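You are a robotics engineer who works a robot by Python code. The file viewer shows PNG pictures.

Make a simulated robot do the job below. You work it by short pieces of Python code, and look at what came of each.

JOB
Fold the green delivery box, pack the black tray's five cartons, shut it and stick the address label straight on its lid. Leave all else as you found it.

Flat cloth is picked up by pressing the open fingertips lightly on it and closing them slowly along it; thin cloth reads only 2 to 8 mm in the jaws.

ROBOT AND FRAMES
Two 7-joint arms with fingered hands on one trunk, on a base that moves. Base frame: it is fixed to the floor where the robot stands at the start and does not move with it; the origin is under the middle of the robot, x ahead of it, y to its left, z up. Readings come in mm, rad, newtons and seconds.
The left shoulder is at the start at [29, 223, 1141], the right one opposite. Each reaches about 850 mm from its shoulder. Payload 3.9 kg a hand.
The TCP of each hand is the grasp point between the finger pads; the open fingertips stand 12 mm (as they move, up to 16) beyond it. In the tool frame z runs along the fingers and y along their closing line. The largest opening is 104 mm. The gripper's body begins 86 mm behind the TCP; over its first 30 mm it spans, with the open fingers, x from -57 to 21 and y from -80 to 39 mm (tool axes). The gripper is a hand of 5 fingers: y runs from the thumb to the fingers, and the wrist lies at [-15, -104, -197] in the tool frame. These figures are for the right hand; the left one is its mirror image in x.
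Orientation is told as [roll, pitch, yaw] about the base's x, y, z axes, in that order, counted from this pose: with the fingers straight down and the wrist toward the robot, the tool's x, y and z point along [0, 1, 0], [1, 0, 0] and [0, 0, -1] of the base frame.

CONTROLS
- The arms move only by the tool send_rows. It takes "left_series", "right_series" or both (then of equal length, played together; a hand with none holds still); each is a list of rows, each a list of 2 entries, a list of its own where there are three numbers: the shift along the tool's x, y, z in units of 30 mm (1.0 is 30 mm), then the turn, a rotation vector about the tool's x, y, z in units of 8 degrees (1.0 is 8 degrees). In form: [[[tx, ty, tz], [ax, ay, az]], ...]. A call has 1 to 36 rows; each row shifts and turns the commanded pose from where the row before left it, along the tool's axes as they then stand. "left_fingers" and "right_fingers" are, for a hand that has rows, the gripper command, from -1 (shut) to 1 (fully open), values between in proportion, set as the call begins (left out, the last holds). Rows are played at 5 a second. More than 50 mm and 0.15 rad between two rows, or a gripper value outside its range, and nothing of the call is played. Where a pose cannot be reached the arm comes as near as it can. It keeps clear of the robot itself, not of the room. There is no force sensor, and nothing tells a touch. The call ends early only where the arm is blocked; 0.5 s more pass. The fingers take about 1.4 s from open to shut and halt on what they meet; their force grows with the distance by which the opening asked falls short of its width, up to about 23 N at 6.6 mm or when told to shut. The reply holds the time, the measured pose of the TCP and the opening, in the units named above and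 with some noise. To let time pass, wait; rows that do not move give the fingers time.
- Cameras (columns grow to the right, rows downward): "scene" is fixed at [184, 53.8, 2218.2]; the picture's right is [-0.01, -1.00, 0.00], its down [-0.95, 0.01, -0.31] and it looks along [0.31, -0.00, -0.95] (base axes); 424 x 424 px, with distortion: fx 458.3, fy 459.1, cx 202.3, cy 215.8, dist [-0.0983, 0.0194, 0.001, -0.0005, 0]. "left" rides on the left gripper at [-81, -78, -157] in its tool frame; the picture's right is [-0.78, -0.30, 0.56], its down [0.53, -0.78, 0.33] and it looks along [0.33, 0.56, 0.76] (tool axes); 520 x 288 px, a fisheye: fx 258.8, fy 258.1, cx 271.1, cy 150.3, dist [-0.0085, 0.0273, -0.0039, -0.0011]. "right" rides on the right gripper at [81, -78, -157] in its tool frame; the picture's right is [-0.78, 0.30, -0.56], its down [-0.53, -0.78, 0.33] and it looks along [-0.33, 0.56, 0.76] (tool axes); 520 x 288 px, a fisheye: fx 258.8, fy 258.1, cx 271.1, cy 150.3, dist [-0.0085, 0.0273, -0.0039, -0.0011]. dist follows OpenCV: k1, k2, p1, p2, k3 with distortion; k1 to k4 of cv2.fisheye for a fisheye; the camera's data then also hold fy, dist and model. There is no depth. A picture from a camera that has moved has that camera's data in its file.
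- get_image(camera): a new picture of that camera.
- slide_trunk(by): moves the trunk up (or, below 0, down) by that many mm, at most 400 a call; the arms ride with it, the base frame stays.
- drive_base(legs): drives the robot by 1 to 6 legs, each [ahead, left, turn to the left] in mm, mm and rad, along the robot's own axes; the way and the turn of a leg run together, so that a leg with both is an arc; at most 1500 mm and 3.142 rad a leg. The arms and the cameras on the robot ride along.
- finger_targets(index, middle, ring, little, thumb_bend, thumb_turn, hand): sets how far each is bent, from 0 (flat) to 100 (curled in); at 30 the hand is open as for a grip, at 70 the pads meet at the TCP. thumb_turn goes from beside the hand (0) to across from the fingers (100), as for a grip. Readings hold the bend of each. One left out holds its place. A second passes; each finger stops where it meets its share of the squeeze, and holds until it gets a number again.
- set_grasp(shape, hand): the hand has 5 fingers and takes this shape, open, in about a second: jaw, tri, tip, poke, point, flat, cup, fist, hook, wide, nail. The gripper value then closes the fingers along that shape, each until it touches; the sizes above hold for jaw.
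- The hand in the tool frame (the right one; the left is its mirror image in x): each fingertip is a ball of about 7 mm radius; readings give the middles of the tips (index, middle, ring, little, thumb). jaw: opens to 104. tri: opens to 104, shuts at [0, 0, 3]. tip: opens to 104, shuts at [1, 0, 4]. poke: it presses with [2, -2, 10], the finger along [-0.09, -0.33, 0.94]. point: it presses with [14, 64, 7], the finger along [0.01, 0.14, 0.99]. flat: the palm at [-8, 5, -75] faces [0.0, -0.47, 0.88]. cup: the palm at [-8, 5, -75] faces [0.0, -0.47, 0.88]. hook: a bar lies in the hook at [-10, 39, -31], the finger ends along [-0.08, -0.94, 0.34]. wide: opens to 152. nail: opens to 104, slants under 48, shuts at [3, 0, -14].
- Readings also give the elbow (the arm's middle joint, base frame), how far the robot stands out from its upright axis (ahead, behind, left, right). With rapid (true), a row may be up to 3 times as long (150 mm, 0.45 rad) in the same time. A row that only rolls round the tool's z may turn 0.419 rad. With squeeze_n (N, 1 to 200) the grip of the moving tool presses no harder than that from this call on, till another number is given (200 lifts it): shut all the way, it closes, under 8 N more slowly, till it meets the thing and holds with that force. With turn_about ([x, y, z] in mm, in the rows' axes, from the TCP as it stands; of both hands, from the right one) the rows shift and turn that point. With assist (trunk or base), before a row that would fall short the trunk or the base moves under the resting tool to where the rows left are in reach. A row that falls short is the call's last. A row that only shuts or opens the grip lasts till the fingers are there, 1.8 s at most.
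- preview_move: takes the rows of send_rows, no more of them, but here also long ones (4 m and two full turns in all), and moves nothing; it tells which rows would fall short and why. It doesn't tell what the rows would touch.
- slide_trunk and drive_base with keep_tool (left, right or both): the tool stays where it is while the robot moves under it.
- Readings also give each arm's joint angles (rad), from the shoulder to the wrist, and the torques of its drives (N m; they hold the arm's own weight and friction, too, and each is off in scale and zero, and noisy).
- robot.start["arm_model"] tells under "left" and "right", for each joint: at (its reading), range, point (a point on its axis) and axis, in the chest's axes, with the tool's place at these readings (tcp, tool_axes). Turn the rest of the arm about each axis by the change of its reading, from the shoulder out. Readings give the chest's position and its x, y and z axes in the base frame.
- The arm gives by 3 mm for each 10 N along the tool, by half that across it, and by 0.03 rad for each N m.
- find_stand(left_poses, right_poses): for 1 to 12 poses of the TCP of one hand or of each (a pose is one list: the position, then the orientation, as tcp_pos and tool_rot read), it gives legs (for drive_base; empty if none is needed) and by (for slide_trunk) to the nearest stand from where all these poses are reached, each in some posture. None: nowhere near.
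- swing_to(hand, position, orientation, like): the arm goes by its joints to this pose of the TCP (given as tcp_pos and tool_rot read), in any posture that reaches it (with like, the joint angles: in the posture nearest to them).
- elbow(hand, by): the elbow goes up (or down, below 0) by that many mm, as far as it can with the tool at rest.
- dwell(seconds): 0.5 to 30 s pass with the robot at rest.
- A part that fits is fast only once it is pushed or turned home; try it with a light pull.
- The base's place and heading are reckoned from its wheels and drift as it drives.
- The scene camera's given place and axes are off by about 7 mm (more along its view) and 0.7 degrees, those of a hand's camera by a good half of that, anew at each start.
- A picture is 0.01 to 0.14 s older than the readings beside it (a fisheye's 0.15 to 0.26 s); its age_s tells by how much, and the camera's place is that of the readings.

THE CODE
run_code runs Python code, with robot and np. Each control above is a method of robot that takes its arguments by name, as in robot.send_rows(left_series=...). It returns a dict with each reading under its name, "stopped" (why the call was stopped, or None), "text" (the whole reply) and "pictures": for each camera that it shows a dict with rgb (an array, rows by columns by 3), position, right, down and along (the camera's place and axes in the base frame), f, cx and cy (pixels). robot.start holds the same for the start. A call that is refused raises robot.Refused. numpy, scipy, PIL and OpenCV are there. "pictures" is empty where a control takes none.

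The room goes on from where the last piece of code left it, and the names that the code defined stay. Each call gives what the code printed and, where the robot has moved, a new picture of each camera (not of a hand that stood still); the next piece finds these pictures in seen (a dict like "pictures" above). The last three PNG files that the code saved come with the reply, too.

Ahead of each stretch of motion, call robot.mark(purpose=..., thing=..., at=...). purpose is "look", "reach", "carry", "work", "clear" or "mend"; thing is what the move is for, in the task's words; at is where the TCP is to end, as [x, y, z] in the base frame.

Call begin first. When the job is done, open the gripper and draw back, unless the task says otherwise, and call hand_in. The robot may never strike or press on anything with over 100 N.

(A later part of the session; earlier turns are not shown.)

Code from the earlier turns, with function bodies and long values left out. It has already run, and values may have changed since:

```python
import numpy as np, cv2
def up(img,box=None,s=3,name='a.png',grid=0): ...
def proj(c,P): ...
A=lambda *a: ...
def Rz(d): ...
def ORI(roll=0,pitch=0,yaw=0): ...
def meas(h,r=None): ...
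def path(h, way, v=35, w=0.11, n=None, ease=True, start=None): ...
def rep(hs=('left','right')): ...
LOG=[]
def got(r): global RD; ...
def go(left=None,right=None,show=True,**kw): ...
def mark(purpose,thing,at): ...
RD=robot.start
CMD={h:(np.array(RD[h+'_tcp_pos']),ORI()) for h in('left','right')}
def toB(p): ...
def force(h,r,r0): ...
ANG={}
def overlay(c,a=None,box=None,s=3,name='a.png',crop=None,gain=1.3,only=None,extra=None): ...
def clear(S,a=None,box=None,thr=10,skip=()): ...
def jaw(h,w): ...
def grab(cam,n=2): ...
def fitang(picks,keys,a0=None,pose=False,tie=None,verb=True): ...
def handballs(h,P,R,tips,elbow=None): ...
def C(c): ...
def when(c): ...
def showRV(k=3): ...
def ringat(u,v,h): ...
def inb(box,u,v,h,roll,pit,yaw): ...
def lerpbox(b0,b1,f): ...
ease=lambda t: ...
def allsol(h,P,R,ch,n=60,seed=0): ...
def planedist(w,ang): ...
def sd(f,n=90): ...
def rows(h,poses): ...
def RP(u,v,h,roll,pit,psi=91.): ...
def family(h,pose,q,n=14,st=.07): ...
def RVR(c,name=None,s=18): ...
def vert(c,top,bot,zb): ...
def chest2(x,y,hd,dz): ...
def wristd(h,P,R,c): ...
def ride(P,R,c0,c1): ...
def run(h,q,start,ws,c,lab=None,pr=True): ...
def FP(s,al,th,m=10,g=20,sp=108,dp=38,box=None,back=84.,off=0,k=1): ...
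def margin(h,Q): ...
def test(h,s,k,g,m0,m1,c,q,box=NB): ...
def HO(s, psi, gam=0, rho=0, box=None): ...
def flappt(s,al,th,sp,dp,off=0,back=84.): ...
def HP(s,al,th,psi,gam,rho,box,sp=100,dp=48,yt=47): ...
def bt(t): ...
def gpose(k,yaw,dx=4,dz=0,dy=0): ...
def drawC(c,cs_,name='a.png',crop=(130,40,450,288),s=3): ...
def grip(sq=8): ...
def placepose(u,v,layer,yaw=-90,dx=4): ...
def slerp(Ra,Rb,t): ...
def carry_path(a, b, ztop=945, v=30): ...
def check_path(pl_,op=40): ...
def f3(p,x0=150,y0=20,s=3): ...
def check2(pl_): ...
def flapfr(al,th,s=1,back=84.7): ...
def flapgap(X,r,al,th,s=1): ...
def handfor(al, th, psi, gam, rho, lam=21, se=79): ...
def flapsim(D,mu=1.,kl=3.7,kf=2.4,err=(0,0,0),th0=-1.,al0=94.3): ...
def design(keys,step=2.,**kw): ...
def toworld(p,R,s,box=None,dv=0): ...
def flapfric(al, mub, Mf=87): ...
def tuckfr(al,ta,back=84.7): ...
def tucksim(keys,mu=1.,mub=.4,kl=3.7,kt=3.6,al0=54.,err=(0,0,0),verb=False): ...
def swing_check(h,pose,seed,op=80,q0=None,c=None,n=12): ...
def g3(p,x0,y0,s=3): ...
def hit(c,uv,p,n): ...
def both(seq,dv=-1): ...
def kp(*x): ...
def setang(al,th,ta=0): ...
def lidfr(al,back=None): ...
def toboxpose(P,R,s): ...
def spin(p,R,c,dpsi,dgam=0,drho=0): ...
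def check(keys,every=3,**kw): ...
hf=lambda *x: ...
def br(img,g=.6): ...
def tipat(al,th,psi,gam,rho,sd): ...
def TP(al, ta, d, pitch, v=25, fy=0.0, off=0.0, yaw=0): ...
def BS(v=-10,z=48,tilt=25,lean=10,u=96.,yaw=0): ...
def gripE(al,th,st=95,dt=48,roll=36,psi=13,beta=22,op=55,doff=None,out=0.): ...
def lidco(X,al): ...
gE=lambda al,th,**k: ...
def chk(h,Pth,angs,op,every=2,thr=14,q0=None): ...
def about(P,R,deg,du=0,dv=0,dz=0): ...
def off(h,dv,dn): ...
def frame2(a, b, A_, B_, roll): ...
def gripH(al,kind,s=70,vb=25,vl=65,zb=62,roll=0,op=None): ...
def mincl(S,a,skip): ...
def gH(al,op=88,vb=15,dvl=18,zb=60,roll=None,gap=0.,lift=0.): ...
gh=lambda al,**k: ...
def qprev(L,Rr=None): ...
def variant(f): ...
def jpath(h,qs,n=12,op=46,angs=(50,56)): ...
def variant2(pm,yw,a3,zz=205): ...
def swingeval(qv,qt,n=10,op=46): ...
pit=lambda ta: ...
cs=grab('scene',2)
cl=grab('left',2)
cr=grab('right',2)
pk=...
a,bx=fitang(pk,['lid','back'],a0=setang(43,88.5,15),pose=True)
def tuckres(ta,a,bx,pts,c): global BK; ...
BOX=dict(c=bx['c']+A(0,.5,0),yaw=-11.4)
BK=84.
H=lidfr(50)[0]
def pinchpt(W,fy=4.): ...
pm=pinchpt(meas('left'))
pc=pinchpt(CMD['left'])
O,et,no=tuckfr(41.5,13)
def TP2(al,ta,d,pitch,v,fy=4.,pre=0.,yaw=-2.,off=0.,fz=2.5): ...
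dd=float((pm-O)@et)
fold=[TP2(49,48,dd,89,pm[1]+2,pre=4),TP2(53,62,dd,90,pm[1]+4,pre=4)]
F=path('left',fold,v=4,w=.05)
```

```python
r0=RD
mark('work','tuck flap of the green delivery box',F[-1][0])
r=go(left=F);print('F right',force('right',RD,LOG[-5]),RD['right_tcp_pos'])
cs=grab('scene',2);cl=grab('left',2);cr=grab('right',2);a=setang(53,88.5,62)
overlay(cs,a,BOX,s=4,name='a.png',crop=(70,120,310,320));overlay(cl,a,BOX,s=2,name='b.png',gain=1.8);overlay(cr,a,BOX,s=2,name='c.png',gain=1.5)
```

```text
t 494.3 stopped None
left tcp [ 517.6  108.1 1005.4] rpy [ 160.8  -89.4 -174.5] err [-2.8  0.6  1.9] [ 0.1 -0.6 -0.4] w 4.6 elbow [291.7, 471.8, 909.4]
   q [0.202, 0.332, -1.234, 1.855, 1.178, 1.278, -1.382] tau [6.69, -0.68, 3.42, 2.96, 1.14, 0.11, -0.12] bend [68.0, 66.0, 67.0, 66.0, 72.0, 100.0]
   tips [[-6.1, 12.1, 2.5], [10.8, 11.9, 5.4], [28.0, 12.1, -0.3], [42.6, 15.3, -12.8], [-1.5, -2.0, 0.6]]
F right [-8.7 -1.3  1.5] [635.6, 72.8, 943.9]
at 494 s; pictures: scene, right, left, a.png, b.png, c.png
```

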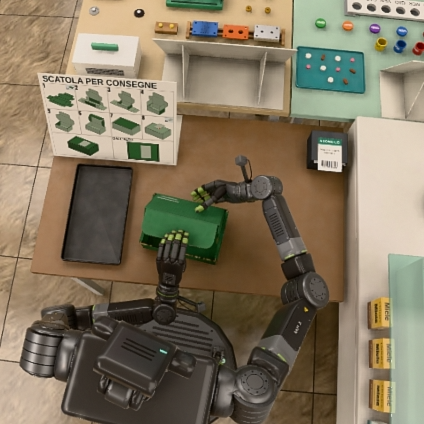

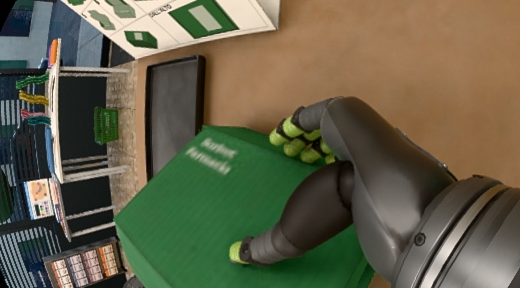

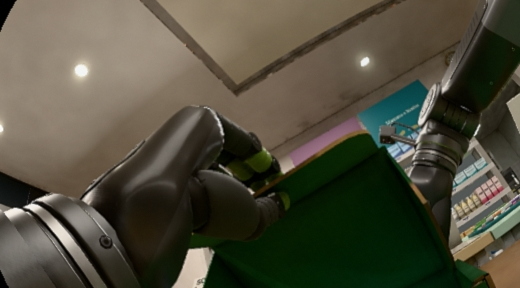

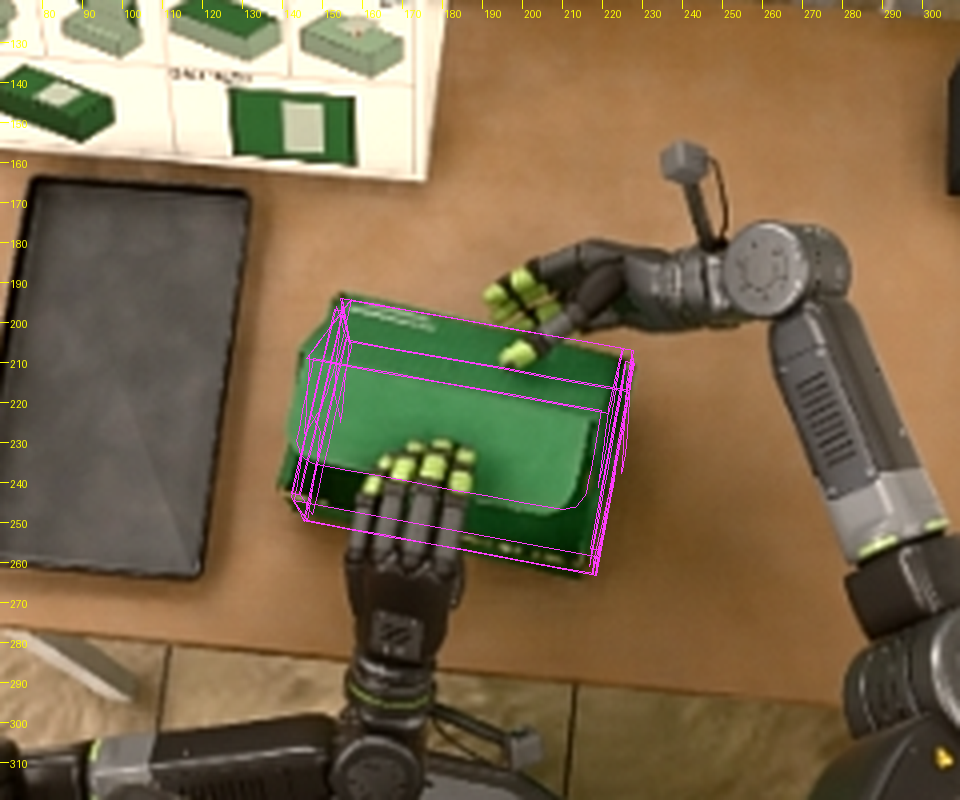

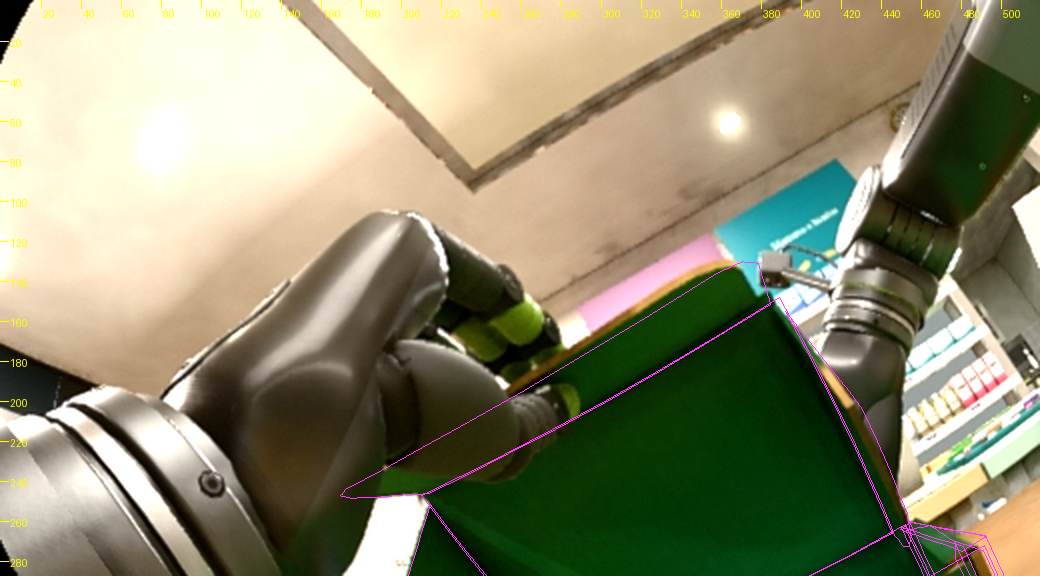

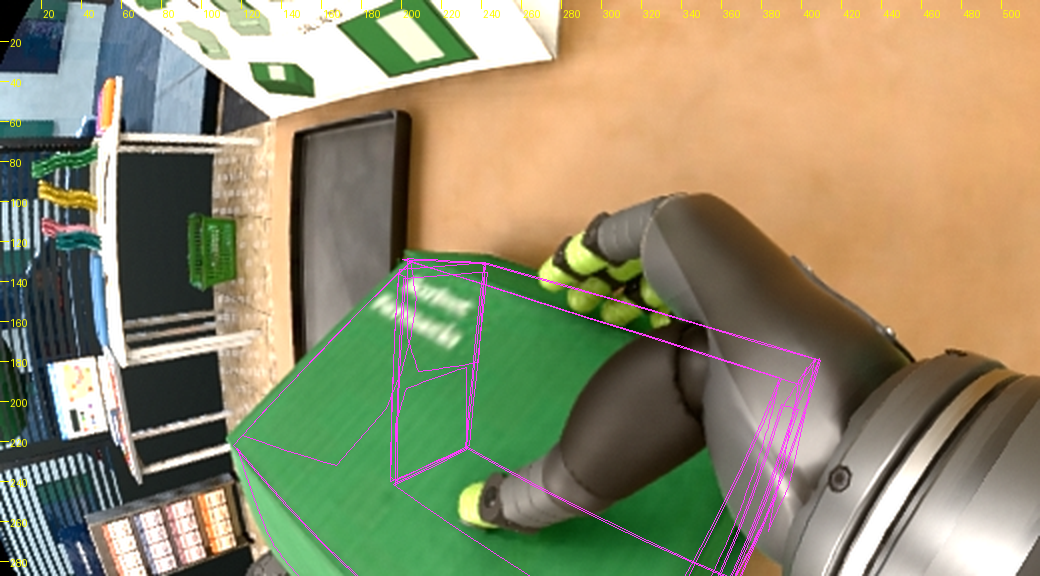

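```python
up(br(cl['rgb'],.5),(280,110,520,288),4,'a.png',20);up(br(cr['rgb'],.7),(100,110,400,288),3,'b.png',20);up(br(cs['rgb']),(130,185,245,275),8,'c.png',10)
```

```text
at 494 s; pictures: a.png, b.png, c.png
```

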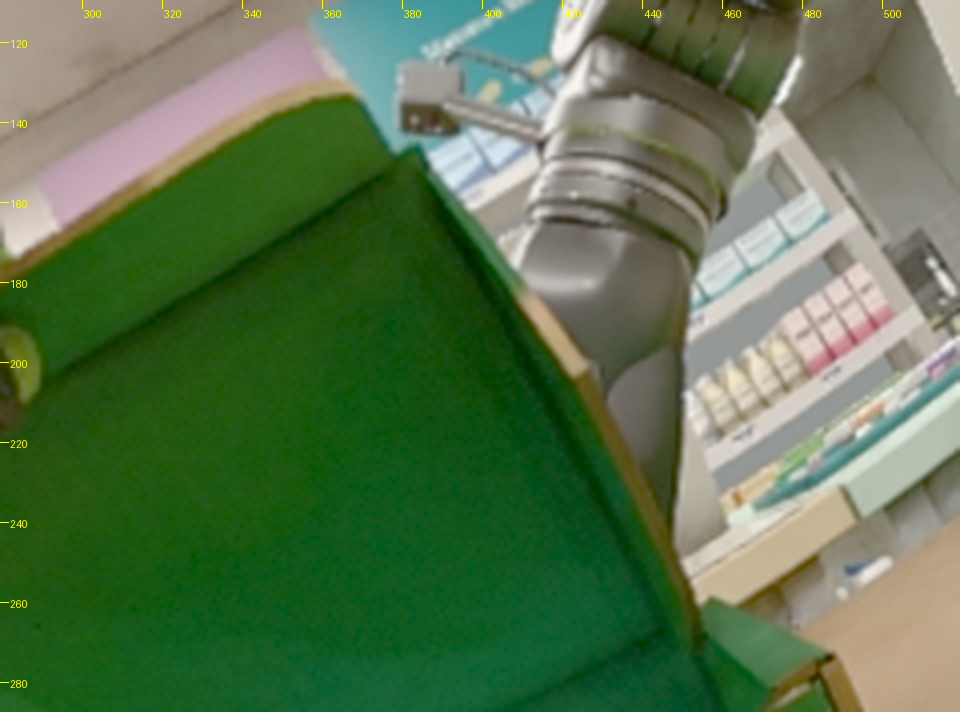

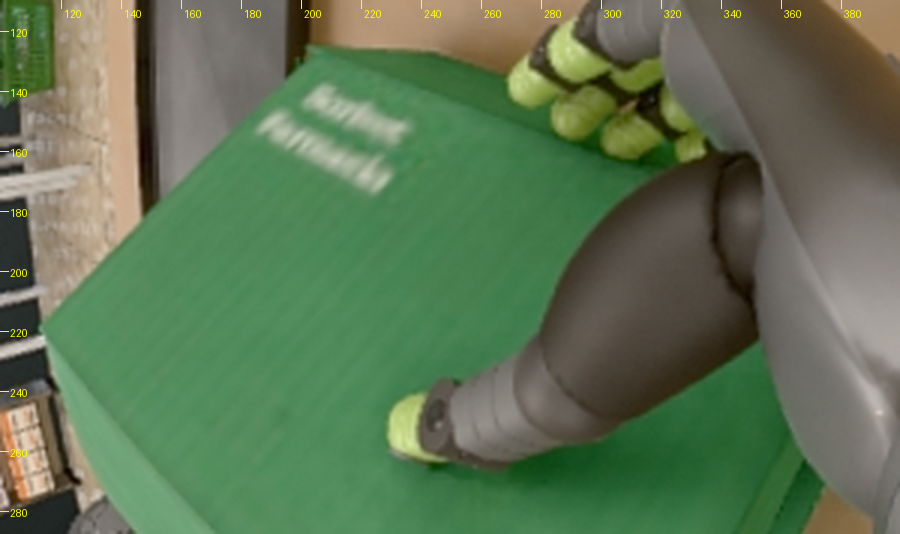

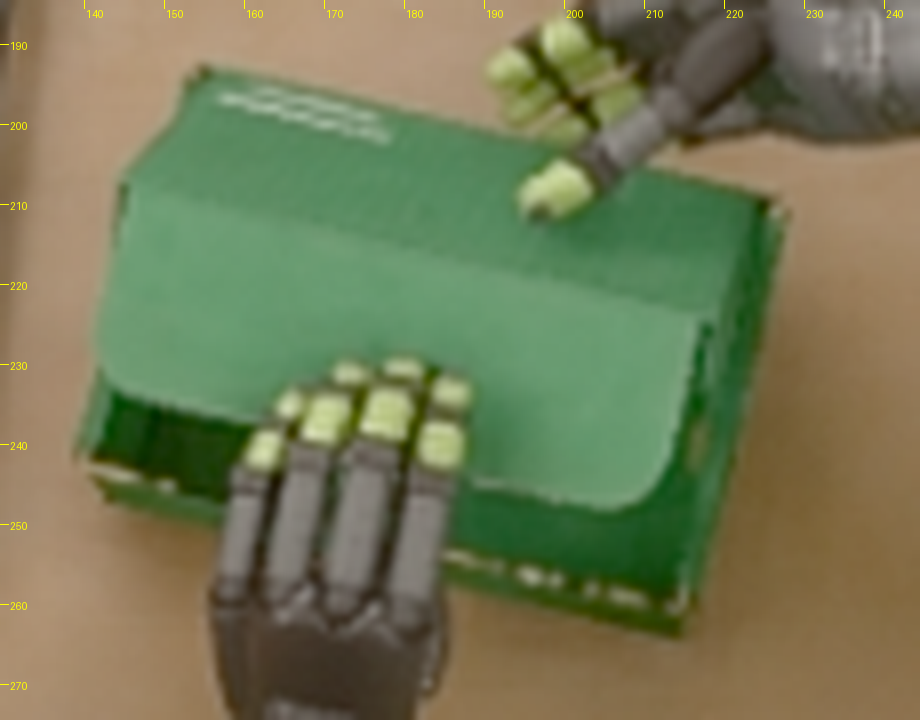

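```python
pk=[(cl,(385,146),'lid',302,-107),(cl,(426.5,202.5),'flapR',271,-175),(cl,(445.5,266.5),'lid',155.5,-105.5),(cl,(486.5,274),'front',-154.5,-114),
    (cr,(113,219),'lid',302,107),(cr,(201.5,125),'back',155,114),
    (cs,(139.7,241.7),'front',-154.5,114),(cs,(215.2,259.7),'front',-154.5,-114),(cs,(144.3,207.5),'lid',302,107),(cs,(154.3,192.5),'back',155,114),(cs,(226.7,209.5),'back',155,-114)]
a,bx=fitang(pk,['lid','back'],a0=setang(53,88.5,60),pose=True);al=180-a['back']-a['lid'];print(bx,al)
for ta in (52,56,60,64,68): print(ta,tuckres(ta,a,bx,[(300,165),(330,145.5)],cl),tuckres(ta,a,bx,[(150,235.3),(200,247.5)],cs))
a['tuck']=60
overlay(cs,a,bx,s=4,name='a.png',crop=(70,120,310,320));overlay(cl,a,bx,s=2,name='b.png',gain=1.8);overlay(cr,a,bx,s=2,name='c.png',gain=1.5)
for h in ('left','right'):
    S=handballs(h,*meas(h),np.array(RD[h+'_fingertips']));print(h,clear(S,a,bx,thr=6),RD[h+'_fingertips'],RD[h+'_bend'],RD[h+'_width'])
```

```text
{'lid': 41.2, 'back': 84.8} [ 0.7  1.3 -1.5] res [ 1.7  1.1 -0.7 -0.3  0.4 -0.7 -1.1  1.9  1.1 -0.7  0.1  2.3  2.5  1.5
  1.7 -0.6  1.6 -0.1  1.   0.9  1.  -1.3]
{'c': array([575.35955884, 111.56248881, 822.3       ]), 'yaw': np.float64(-12.893973230799597)} 53.995533510388036
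52 [np.float64(16.4), np.float64(16.6)] [np.float64(1.9), np.float64(3.5)]
56 [np.float64(10.2), np.float64(10.2)] [np.float64(1.4), np.float64(3.1)]
60 [np.float64(3.5), np.float64(3.3)] [np.float64(1.1), np.float64(2.8)]
64 [np.float64(3.6), np.float64(4.0)] [np.float64(0.9), np.float64(2.6)]
68 [np.float64(10.9), np.float64(11.6)] [np.float64(0.9), np.float64(2.5)]
left tuck/indexT:-4 tuck/middleT:-4 tuck/ringT:-4 tuck/littleT:1 tuck/index2:2 tuck/thumbT:2 tuck/middle2:3 tuck/ring2:3 tuck/little2:4 tuck/thumb:4 [[-6.1, 12.1, 2.5], [10.8, 11.9, 5.4], [28.0, 12.1, -0.3], [42.6, 15.3, -12.8], [-1.5, -2.0, 0.6]] [68.0, 66.0, 67.0, 66.0, 72.0, 100.0] 4.6
right back/ringT:-5 back/middleT:0 lid/middleT:0 lid/thumbT:0 back/ring2:1 back/littleT:1 back/little2:2 lid/ringT:2 lid/ring2:4 lid/little2:5 lid/thumb:5 [[6.3, 50.7, 3.5], [-11.4, 50.4, 4.4], [-28.8, 49.7, 1.1], [-42.7, 52.5, -15.9], [3.2, -53.0, 2.9]] [36.0, 36.0, 37.0, 37.0, 36.0, 97.0] 88.7
at 494 s; pictures: a.png, b.png, c.png
```

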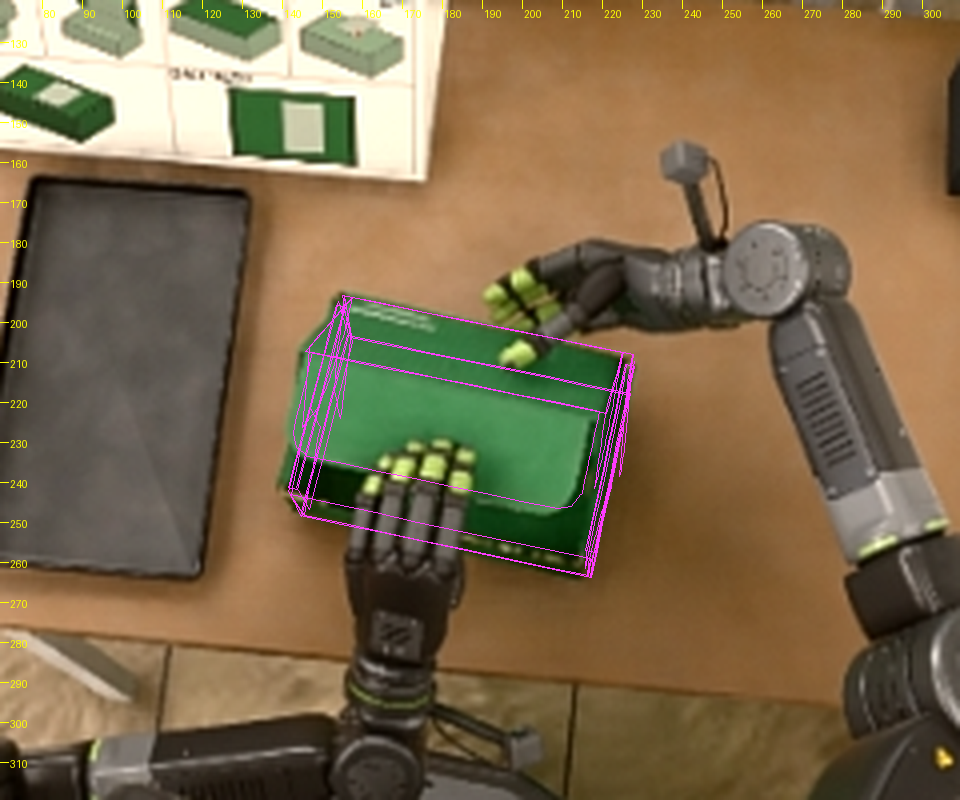

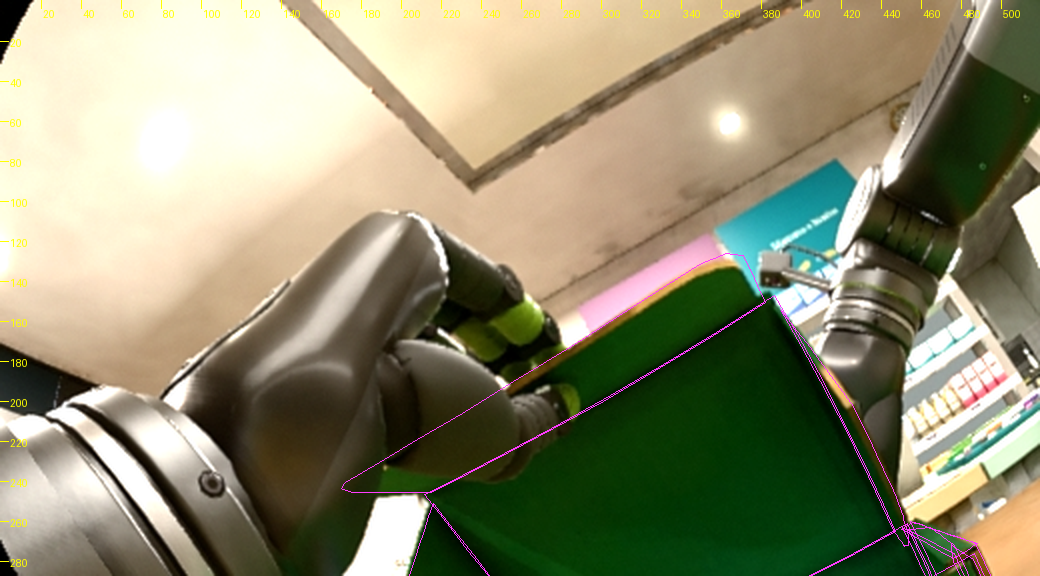

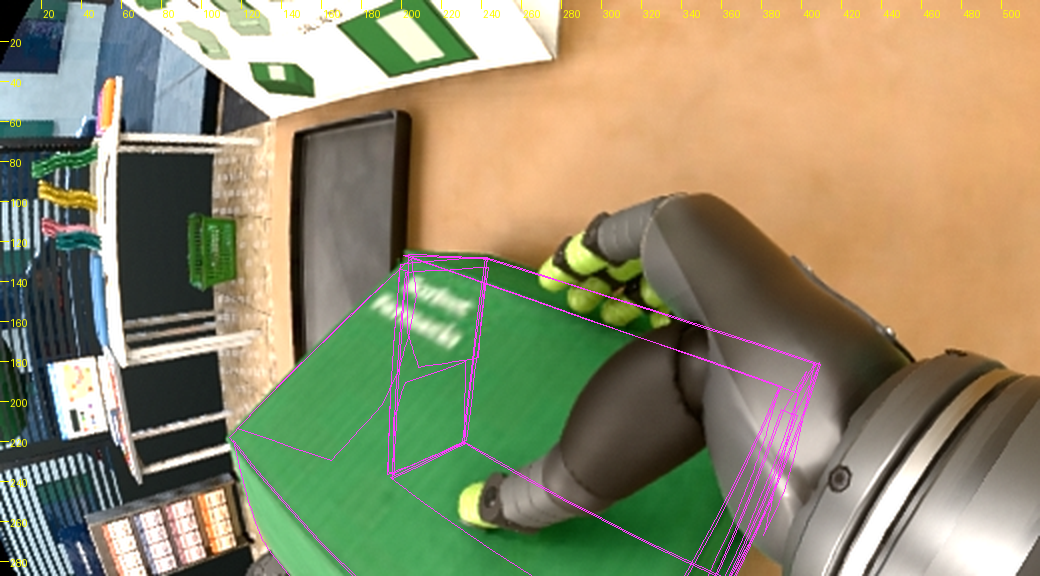

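```python
BOX=dict(c=A(574.6,112,822.3),yaw=-12.9);BK=85.3;ANG.update(back=85.3,lid=180-85.3-54,tuck=63)
def tuckco(X,al,ta):
    O,et,no=tuckfr(al,ta);x=toB(X)-O;return np.round([x@et,x@no,x[1]],1)
P,R=meas('left')
for t_ in RD['left_fingertips']: print(tuckco(P+R@np.array(t_),54,63))
Pc,Rc=CMD['left'];fc=A(0,12,4);print('cmd',tuckco(Pc+Rc@fc,54,63),'meas',tuckco(P+R@fc,54,63))
d0=tuckco(P+R@fc,54,63)[0];v0=toB(Pc)[1]
fold=[TP2(53,ta,d0-(ta-63)*.07,pt,v0,fy=12,fz=4,off=6.5,pre=3.5,yaw=-1.5) for ta,pt in ((74,92.5),(88,95))]
print([toB(W[0]).round(1) for W in [CMD['left']]+fold])
F=path('left',fold,v=4,w=.05);t_=qprev(F);print(len(F),t_)
if 'every row' in t_:
    mark('work','tuck flap of the green delivery box',F[-1][0])
    r=go(left=F);print('F right',force('right',RD,LOG[-6]),RD['right_tcp_pos'],RD['right_fingertips'])
    cs=grab('scene',2);cl=grab('left',2);cr=grab('right',2);a=setang(53,88.5,88)
    overlay(cs,a,BOX,s=4,name='a.png',crop=(70,120,310,320));overlay(cl,a,BOX,s=2,name='b.png',gain=1.8);overlay(cr,a,BOX,s=2,name='c.png',gain=1.5)
```

```text
[ 48.6   5.7 -22.7]
[45.5  5.1 -5.8]
[50.9  6.2 11.4]
[62.5 11.2 26.2]
[ 52.5  -7.9 -18. ]
cmd [ 44.4   3.  -16.5] meas [ 47.1   5.4 -16.6]
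[array([-51.8, -16.5, 181.2]), array([-51.9, -16.4, 170.8]), array([-46.5, -16.4, 160.5])]
7 every row is in reach
t 496.3 stopped None
left tcp [519.3 107.3 986.9] rpy [-178.9  -83.9  164.8] err [-6.3  0.9  4.1] [-0.4 -1.1  0.4] w 5.7 elbow [298.4, 463.8, 914.2]
   q [0.236, 0.314, -1.253, 1.698, 1.075, 1.368, -1.232] tau [5.76, -0.98, 2.53, 2.27, 1.91, -0.97, 0.12] bend [67.0, 64.0, 67.0, 68.0, 72.0, 100.0]
   tips [[-6.1, 12.1, 2.5], [10.3, 12.6, 5.0], [28.6, 11.8, -0.4], [41.4, 13.0, -12.2], [-1.2, -2.8, 1.0]]
F right [-5.3  0.6 -0.3] [633.9, 74.0, 943.2] [[5.6, 49.5, 3.7], [-10.8, 50.3, 4.3], [-26.8, 54.4, -0.6], [-43.8, 50.6, -16.9], [1.4, -47.2, 4.1]]
at 496 s; pictures: scene, right, left, a.png, b.png, c.png
```

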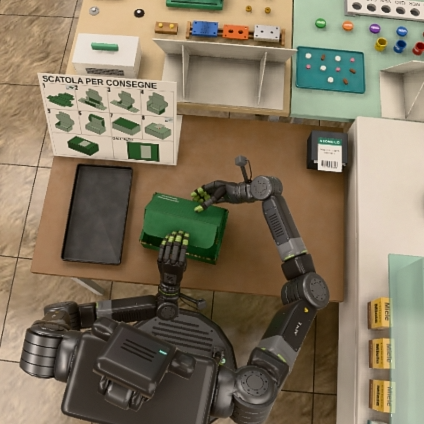

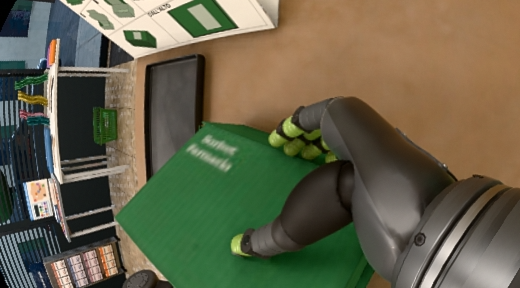

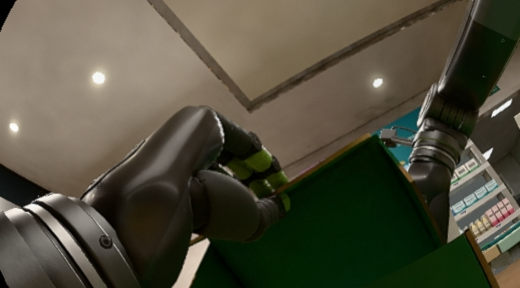

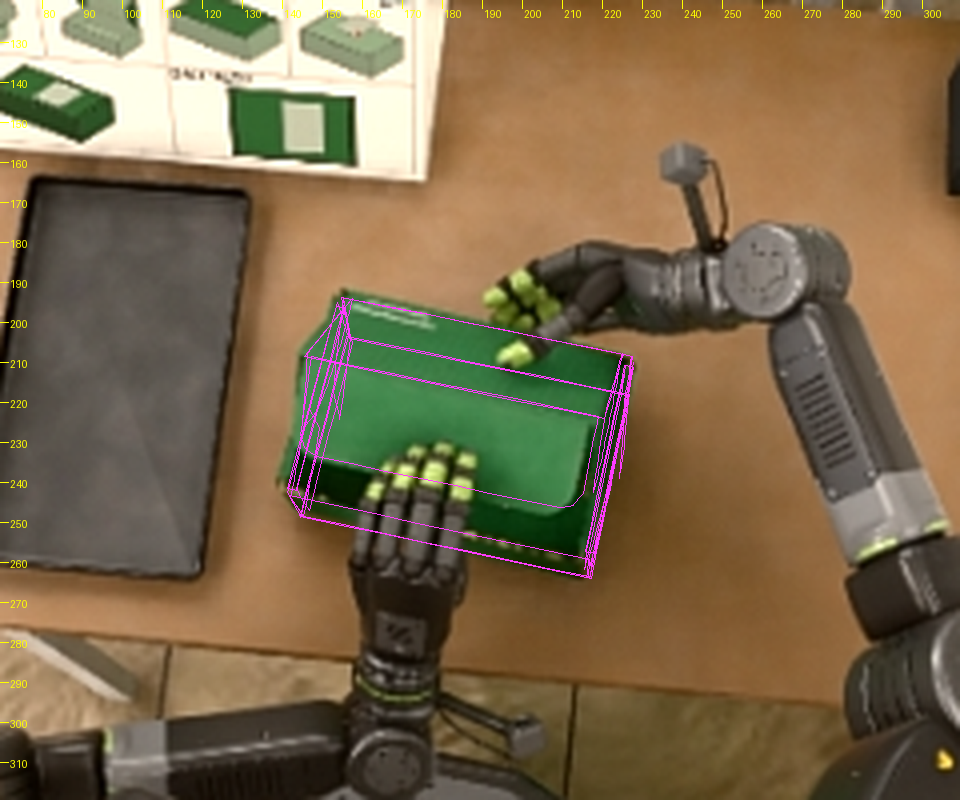

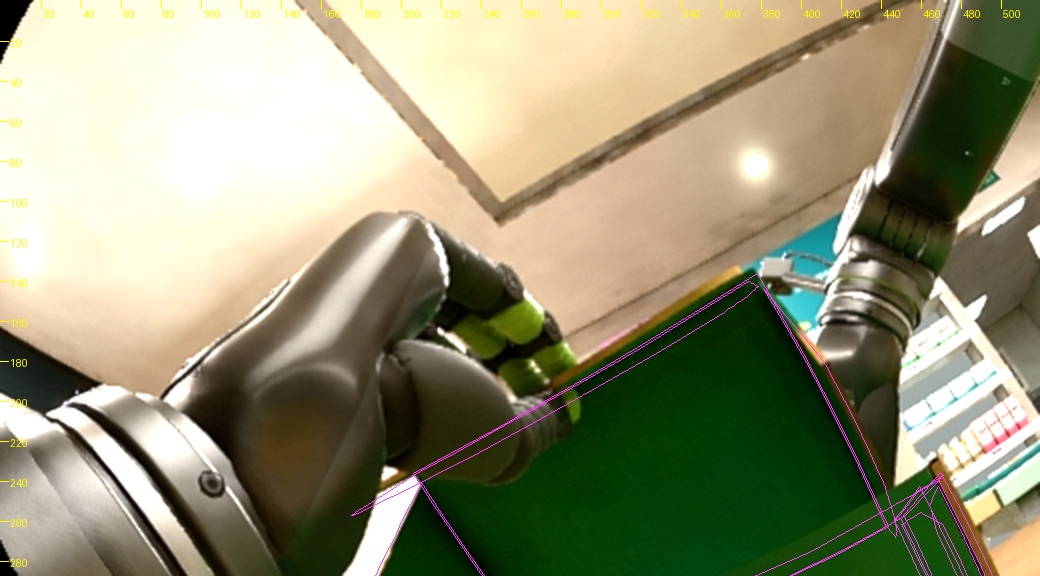

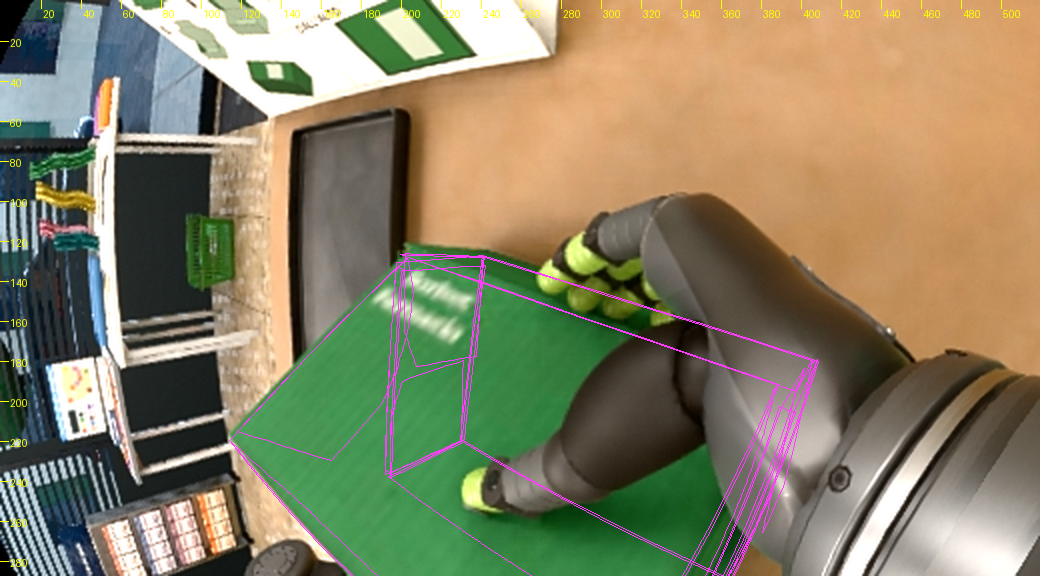

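```python
fold=[TP2(52.3,100,45.5,96,v0,fy=12,fz=4,off=6.5,pre=5.5,yaw=-1.5)]
print([toB(W[0]).round(1) for W in [CMD['left']]+fold])
W=fold[0];S=handballs('left',*W,jaw('left',3));print(min((round(np.hypot(max(391.6+.109*c[1]-c[0],0),max(c[2]-820.5,0))-r_),n_) for n_,c,r_ in S))
F=path('left',fold,v=3,w=.05);t_=qprev(F);print(len(F),t_)
if 'every row' in t_:
    mark('work','tuck flap of the green delivery box',F[-1][0])
    r=go(left=F);print('F right',force('right',RD,LOG[-7]),RD['right_tcp_pos'],RD['right_fingertips'])
    cs=grab('scene',2);cl=grab('left',2);cr=grab('right',2);a=setang(53,88.5,88)
    overlay(cs,a,BOX,s=4,name='a.png',crop=(70,120,310,320));overlay(cl,a,BOX,s=2,name='b.png',gain=1.8);overlay(cr,a,BOX,s=2,name='c.png',gain=1.5)
```

```text
[array([-46.5, -16.4, 160.5]), array([-40.6, -16.4, 149.8])]
(13, 'wrist')
5 every row is in reach
t 497.8 stopped None
left tcp [525.  106.1 979.2] rpy [178.9 -82.4 166.8] err [-6.4  1.   7.1] [-0.2 -1.5  0.1] w 7.4 elbow [304.9, 459.0, 912.4]
   q [0.248, 0.304, -1.253, 1.635, 1.049, 1.395, -1.185] tau [5.39, 0.23, 2.91, 0.99, 2.72, -1.65, 0.09] bend [66.0, 62.0, 66.0, 68.0, 72.0, 100.0]
   tips [[-5.5, 13.7, 2.8], [10.9, 16.4, 5.4], [27.9, 12.8, 0.3], [41.4, 13.0, -12.2], [-1.2, -2.8, 1.0]]
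F right [-9.3  0.5  0.2] [635.9, 72.9, 945.8] [[6.3, 48.1, 4.1], [-9.9, 52.3, 4.5], [-27.2, 55.2, -0.7], [-43.3, 55.1, -18.2], [2.3, -48.3, 3.3]]
at 498 s; pictures: scene, left, a.png, b.png, c.png
```

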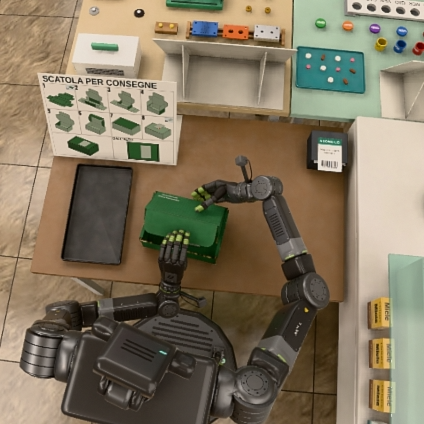

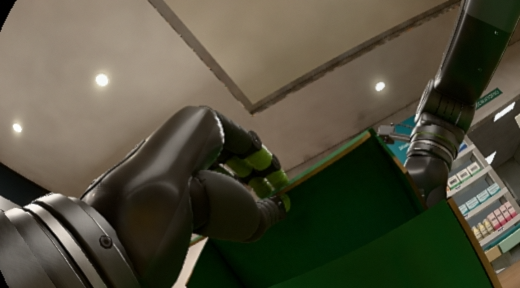

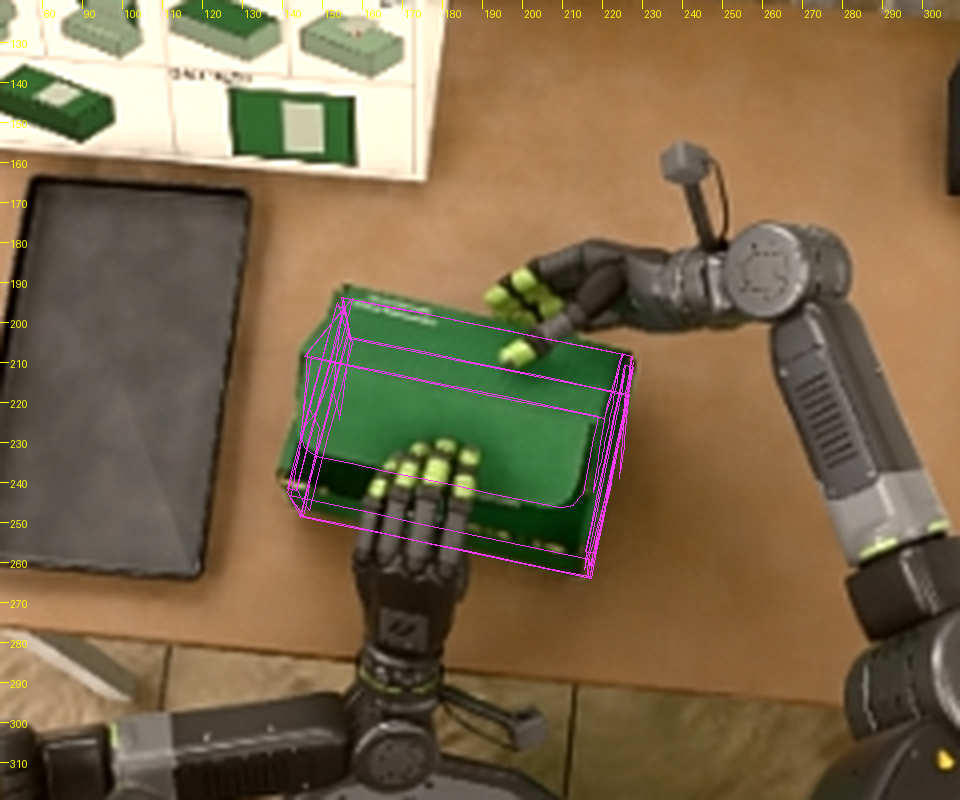

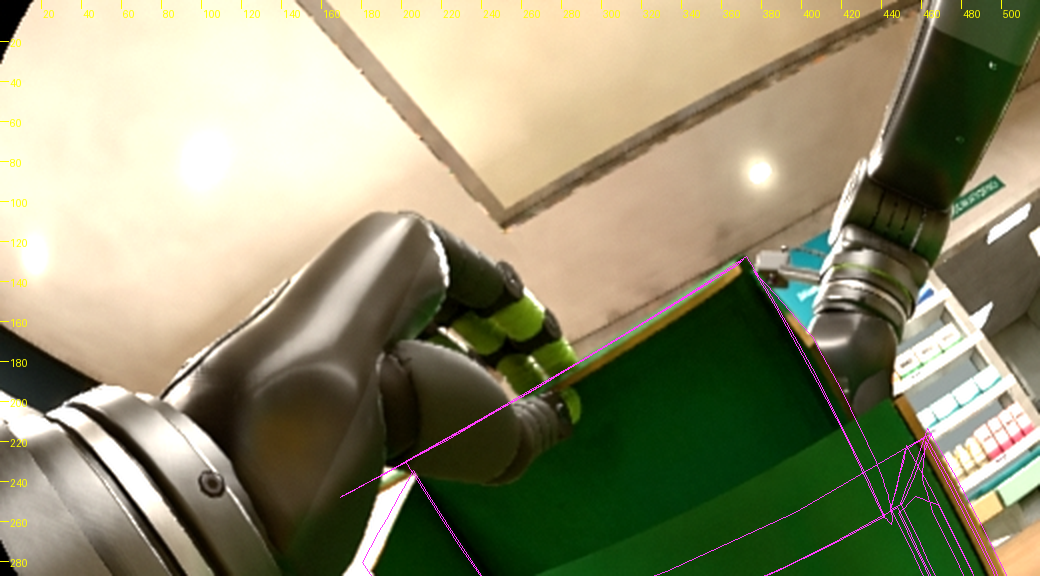

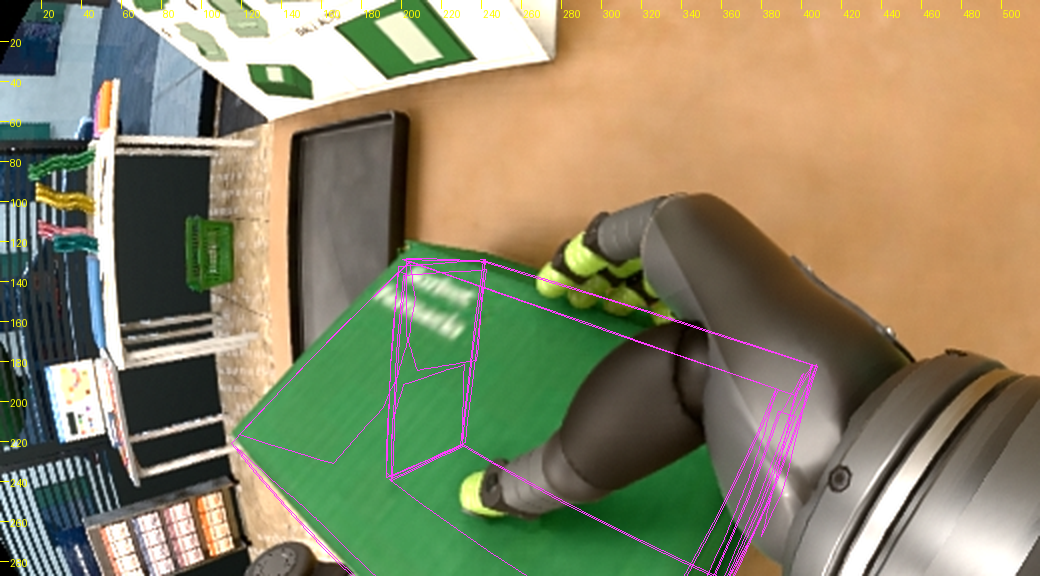

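```python
mark('work','tuck flap of the green delivery box',CMD['left'][0])
r=robot.finger_targets(thumb_bend=44,hand='left');got(r);rep()
cs=grab('scene',2);cl=grab('left',2);cr=grab('right',2);a=setang(53,88.5,98)
overlay(cs,a,BOX,s=4,name='a.png',crop=(70,120,310,320));overlay(cl,a,BOX,s=2,name='b.png',gain=1.8);overlay(cr,a,BOX,s=2,name='c.png',gain=1.5)
```

```text
t 499.2 stopped None
left tcp [528.7 104.6 971.9] rpy [-179.6  -83.8  165.2] err [-2.7 -0.5 -0.2] [-0.1 -0.2  0. ] w 41.8 elbow [304.6, 452.6, 908.7]
   q [0.246, 0.302, -1.251, 1.632, 1.066, 1.386, -1.18] tau [8.07, -2.04, 2.39, 4.33, 0.14, -0.19, -0.05] bend [65.0, 61.0, 66.0, 68.0, 47.0, 100.0]
   tips [[-6.3, 14.9, 4.1], [11.5, 16.7, 6.5], [27.9, 12.8, 0.3], [41.4, 13.0, -12.2], [4.5, -40.5, 3.5]]
right tcp [634.7  73.7 944. ] rpy [69.7 45.2 10.6] err [ 1.9 -2.9  0.2] [-0.2 -0.4 -0.1] w 87.3 elbow [341.0, -203.1, 1054.3]
   q [0.986, 0.4, -0.963, 1.138, 1.772, -1.255, 0.894] tau [15.61, 0.53, 4.66, 3.75, 0.86, -0.58, -0.06] bend [37.0, 36.0, 35.0, 27.0, 37.0, 97.0]
   tips [[5.4, 49.6, 3.8], [-10.4, 51.0, 3.6], [-26.8, 53.7, -0.8], [-43.3, 59.9, -20.1], [1.6, -51.4, 3.6]]
at 499 s; pictures: scene, left, a.png, b.png, c.png
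```

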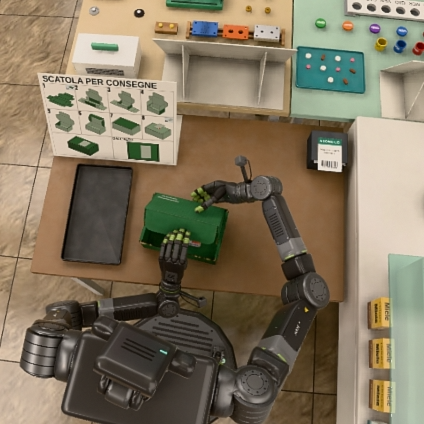

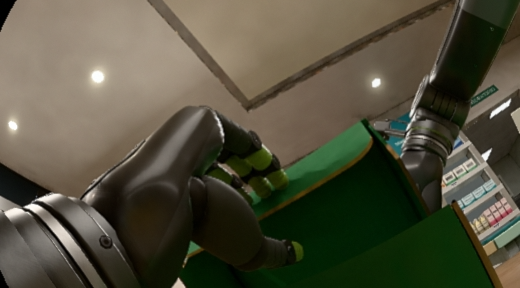

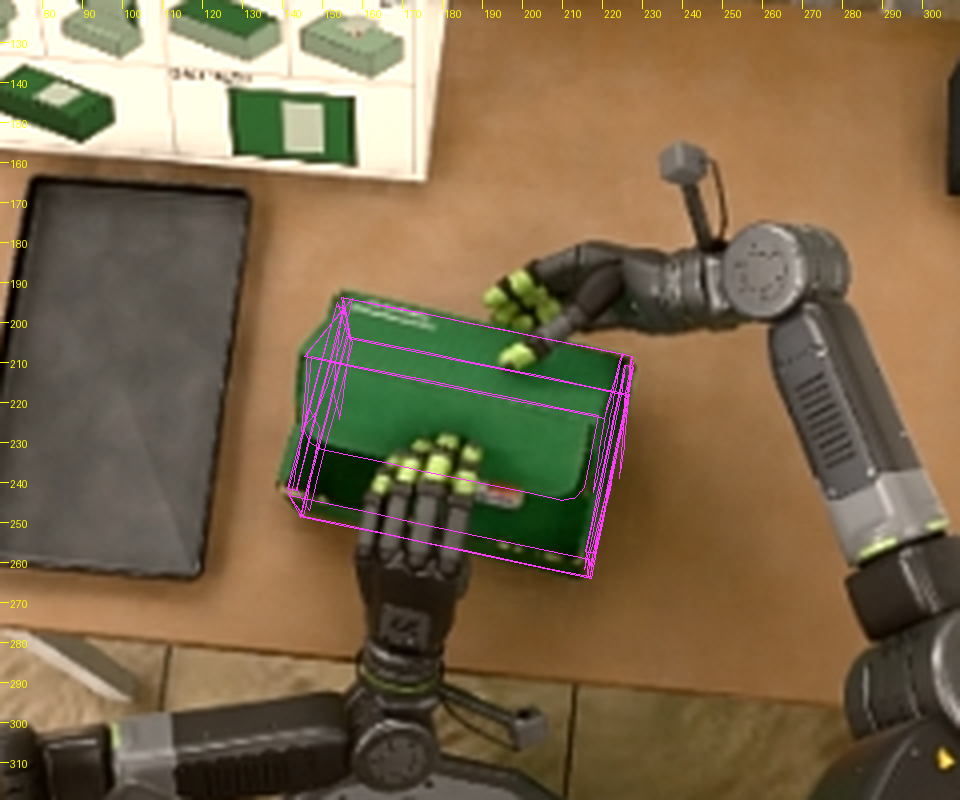

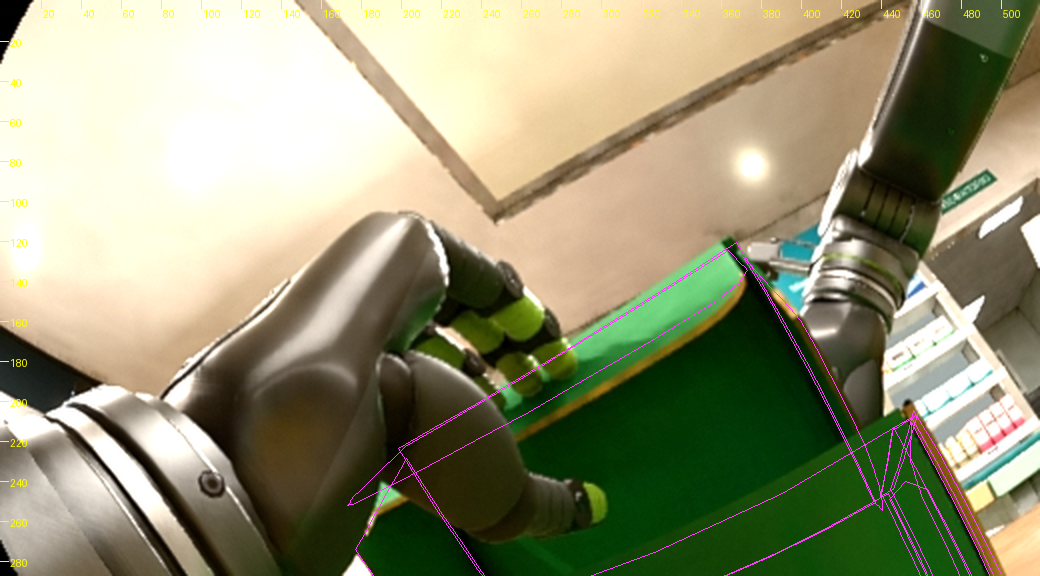

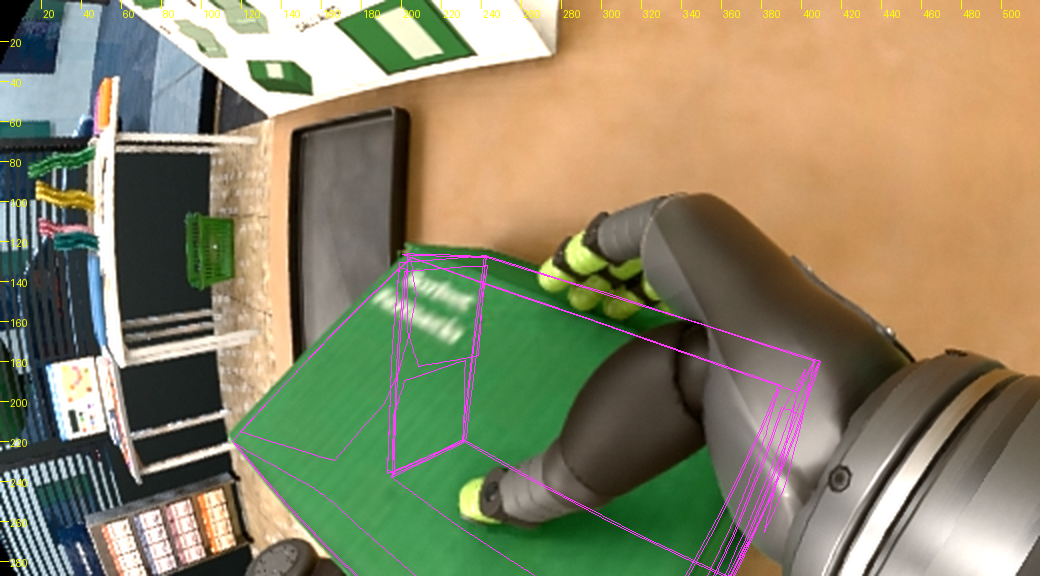

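```python
pk=[(cl,(363.7,119),'lid',302,-107),(cl,(453,201),'front',-154.5,-114),(cl,(402,159),'flapR',271,-175),
    (cr,(114.5,219),'lid',302,107),(cr,(201.5,122),'back',155,114),
    (cs,(139.5,241.3),'front',-154.5,114),(cs,(215,259.7),'front',-154.5,-114),(cs,(144,207),'lid',302,107),(cs,(154.3,192),'back',155,114),(cs,(226,209),'back',155,-114)]
for keys in (['lid','back'],['lid','back','tip']):
    a,bx=fitang(pk,keys,a0=dict(setang(53,88.5,105),tip=0),pose=True);al=180-a['back']-a['lid'];print(bx,al)
a,bx=fitang(pk,['lid','back'],a0=setang(53,88.5,105),pose=True,verb=False);al=180-a['back']-a['lid']
for ta in (100,104,108,112): print(ta,tuckres(ta,a,bx,[(300,193),(335,173)],cl))
a['tuck']=106
overlay(cl,a,bx,s=2,name='b.png',gain=1.8);up(br(cs['rgb']),(130,185,245,275),8,'c.png',10)
for h in ('left','right'):
    S=handballs(h,*meas(h),np.array(RD[h+'_fingertips']));print(h,clear(S,a,bx,thr=9))
```

```text
{'lid': 46.1, 'back': 81.0} [-5.6 -0.7 -1.3] res [ 4.4  0.8 -0.3  3.5 -2.4  0.4  1.8 -0.9  1.6  3.2  1.9  3.1  0.9  2.2
  2.   1.   1.9  1.3  2.2  0.5]
{'c': array([568.98448411, 112.59569326, 822.3       ]), 'yaw': np.float64(-14.161482295355068)} 52.950172462787556
{'lid': 46.7, 'back': 80.5, 'tip': 0.4} [-6.1 -0.  -1.4] res [ 5.   0.4 -0.7  3.4 -2.   0.4  0.9 -0.5  0.7  3.   1.8  3.   0.7  2.4
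  2.2  0.8  1.9  1.   2.2  0.5]
{'c': array([568.67688324, 113.31429048, 822.3       ]), 'yaw': np.float64(-14.261050620568689)} 52.8680547227195
100 [np.float64(5.1), np.float64(6.2)]
104 [np.float64(2.0), np.float64(1.2)]
108 [np.float64(8.7), np.float64(8.3)]
112 [np.float64(15.0), np.float64(14.9)]
left tuck/indexT:2 tuck/middleT:2 tuck/ringT:3
right back/ringT:0 lid/thumbT:1 back/middleT:2 lid/middleT:2 lid/ringT:5 back/ring2:6 lid/ring2:7 lid/thumb:7
at 499 s; pictures: b.png, c.png
```

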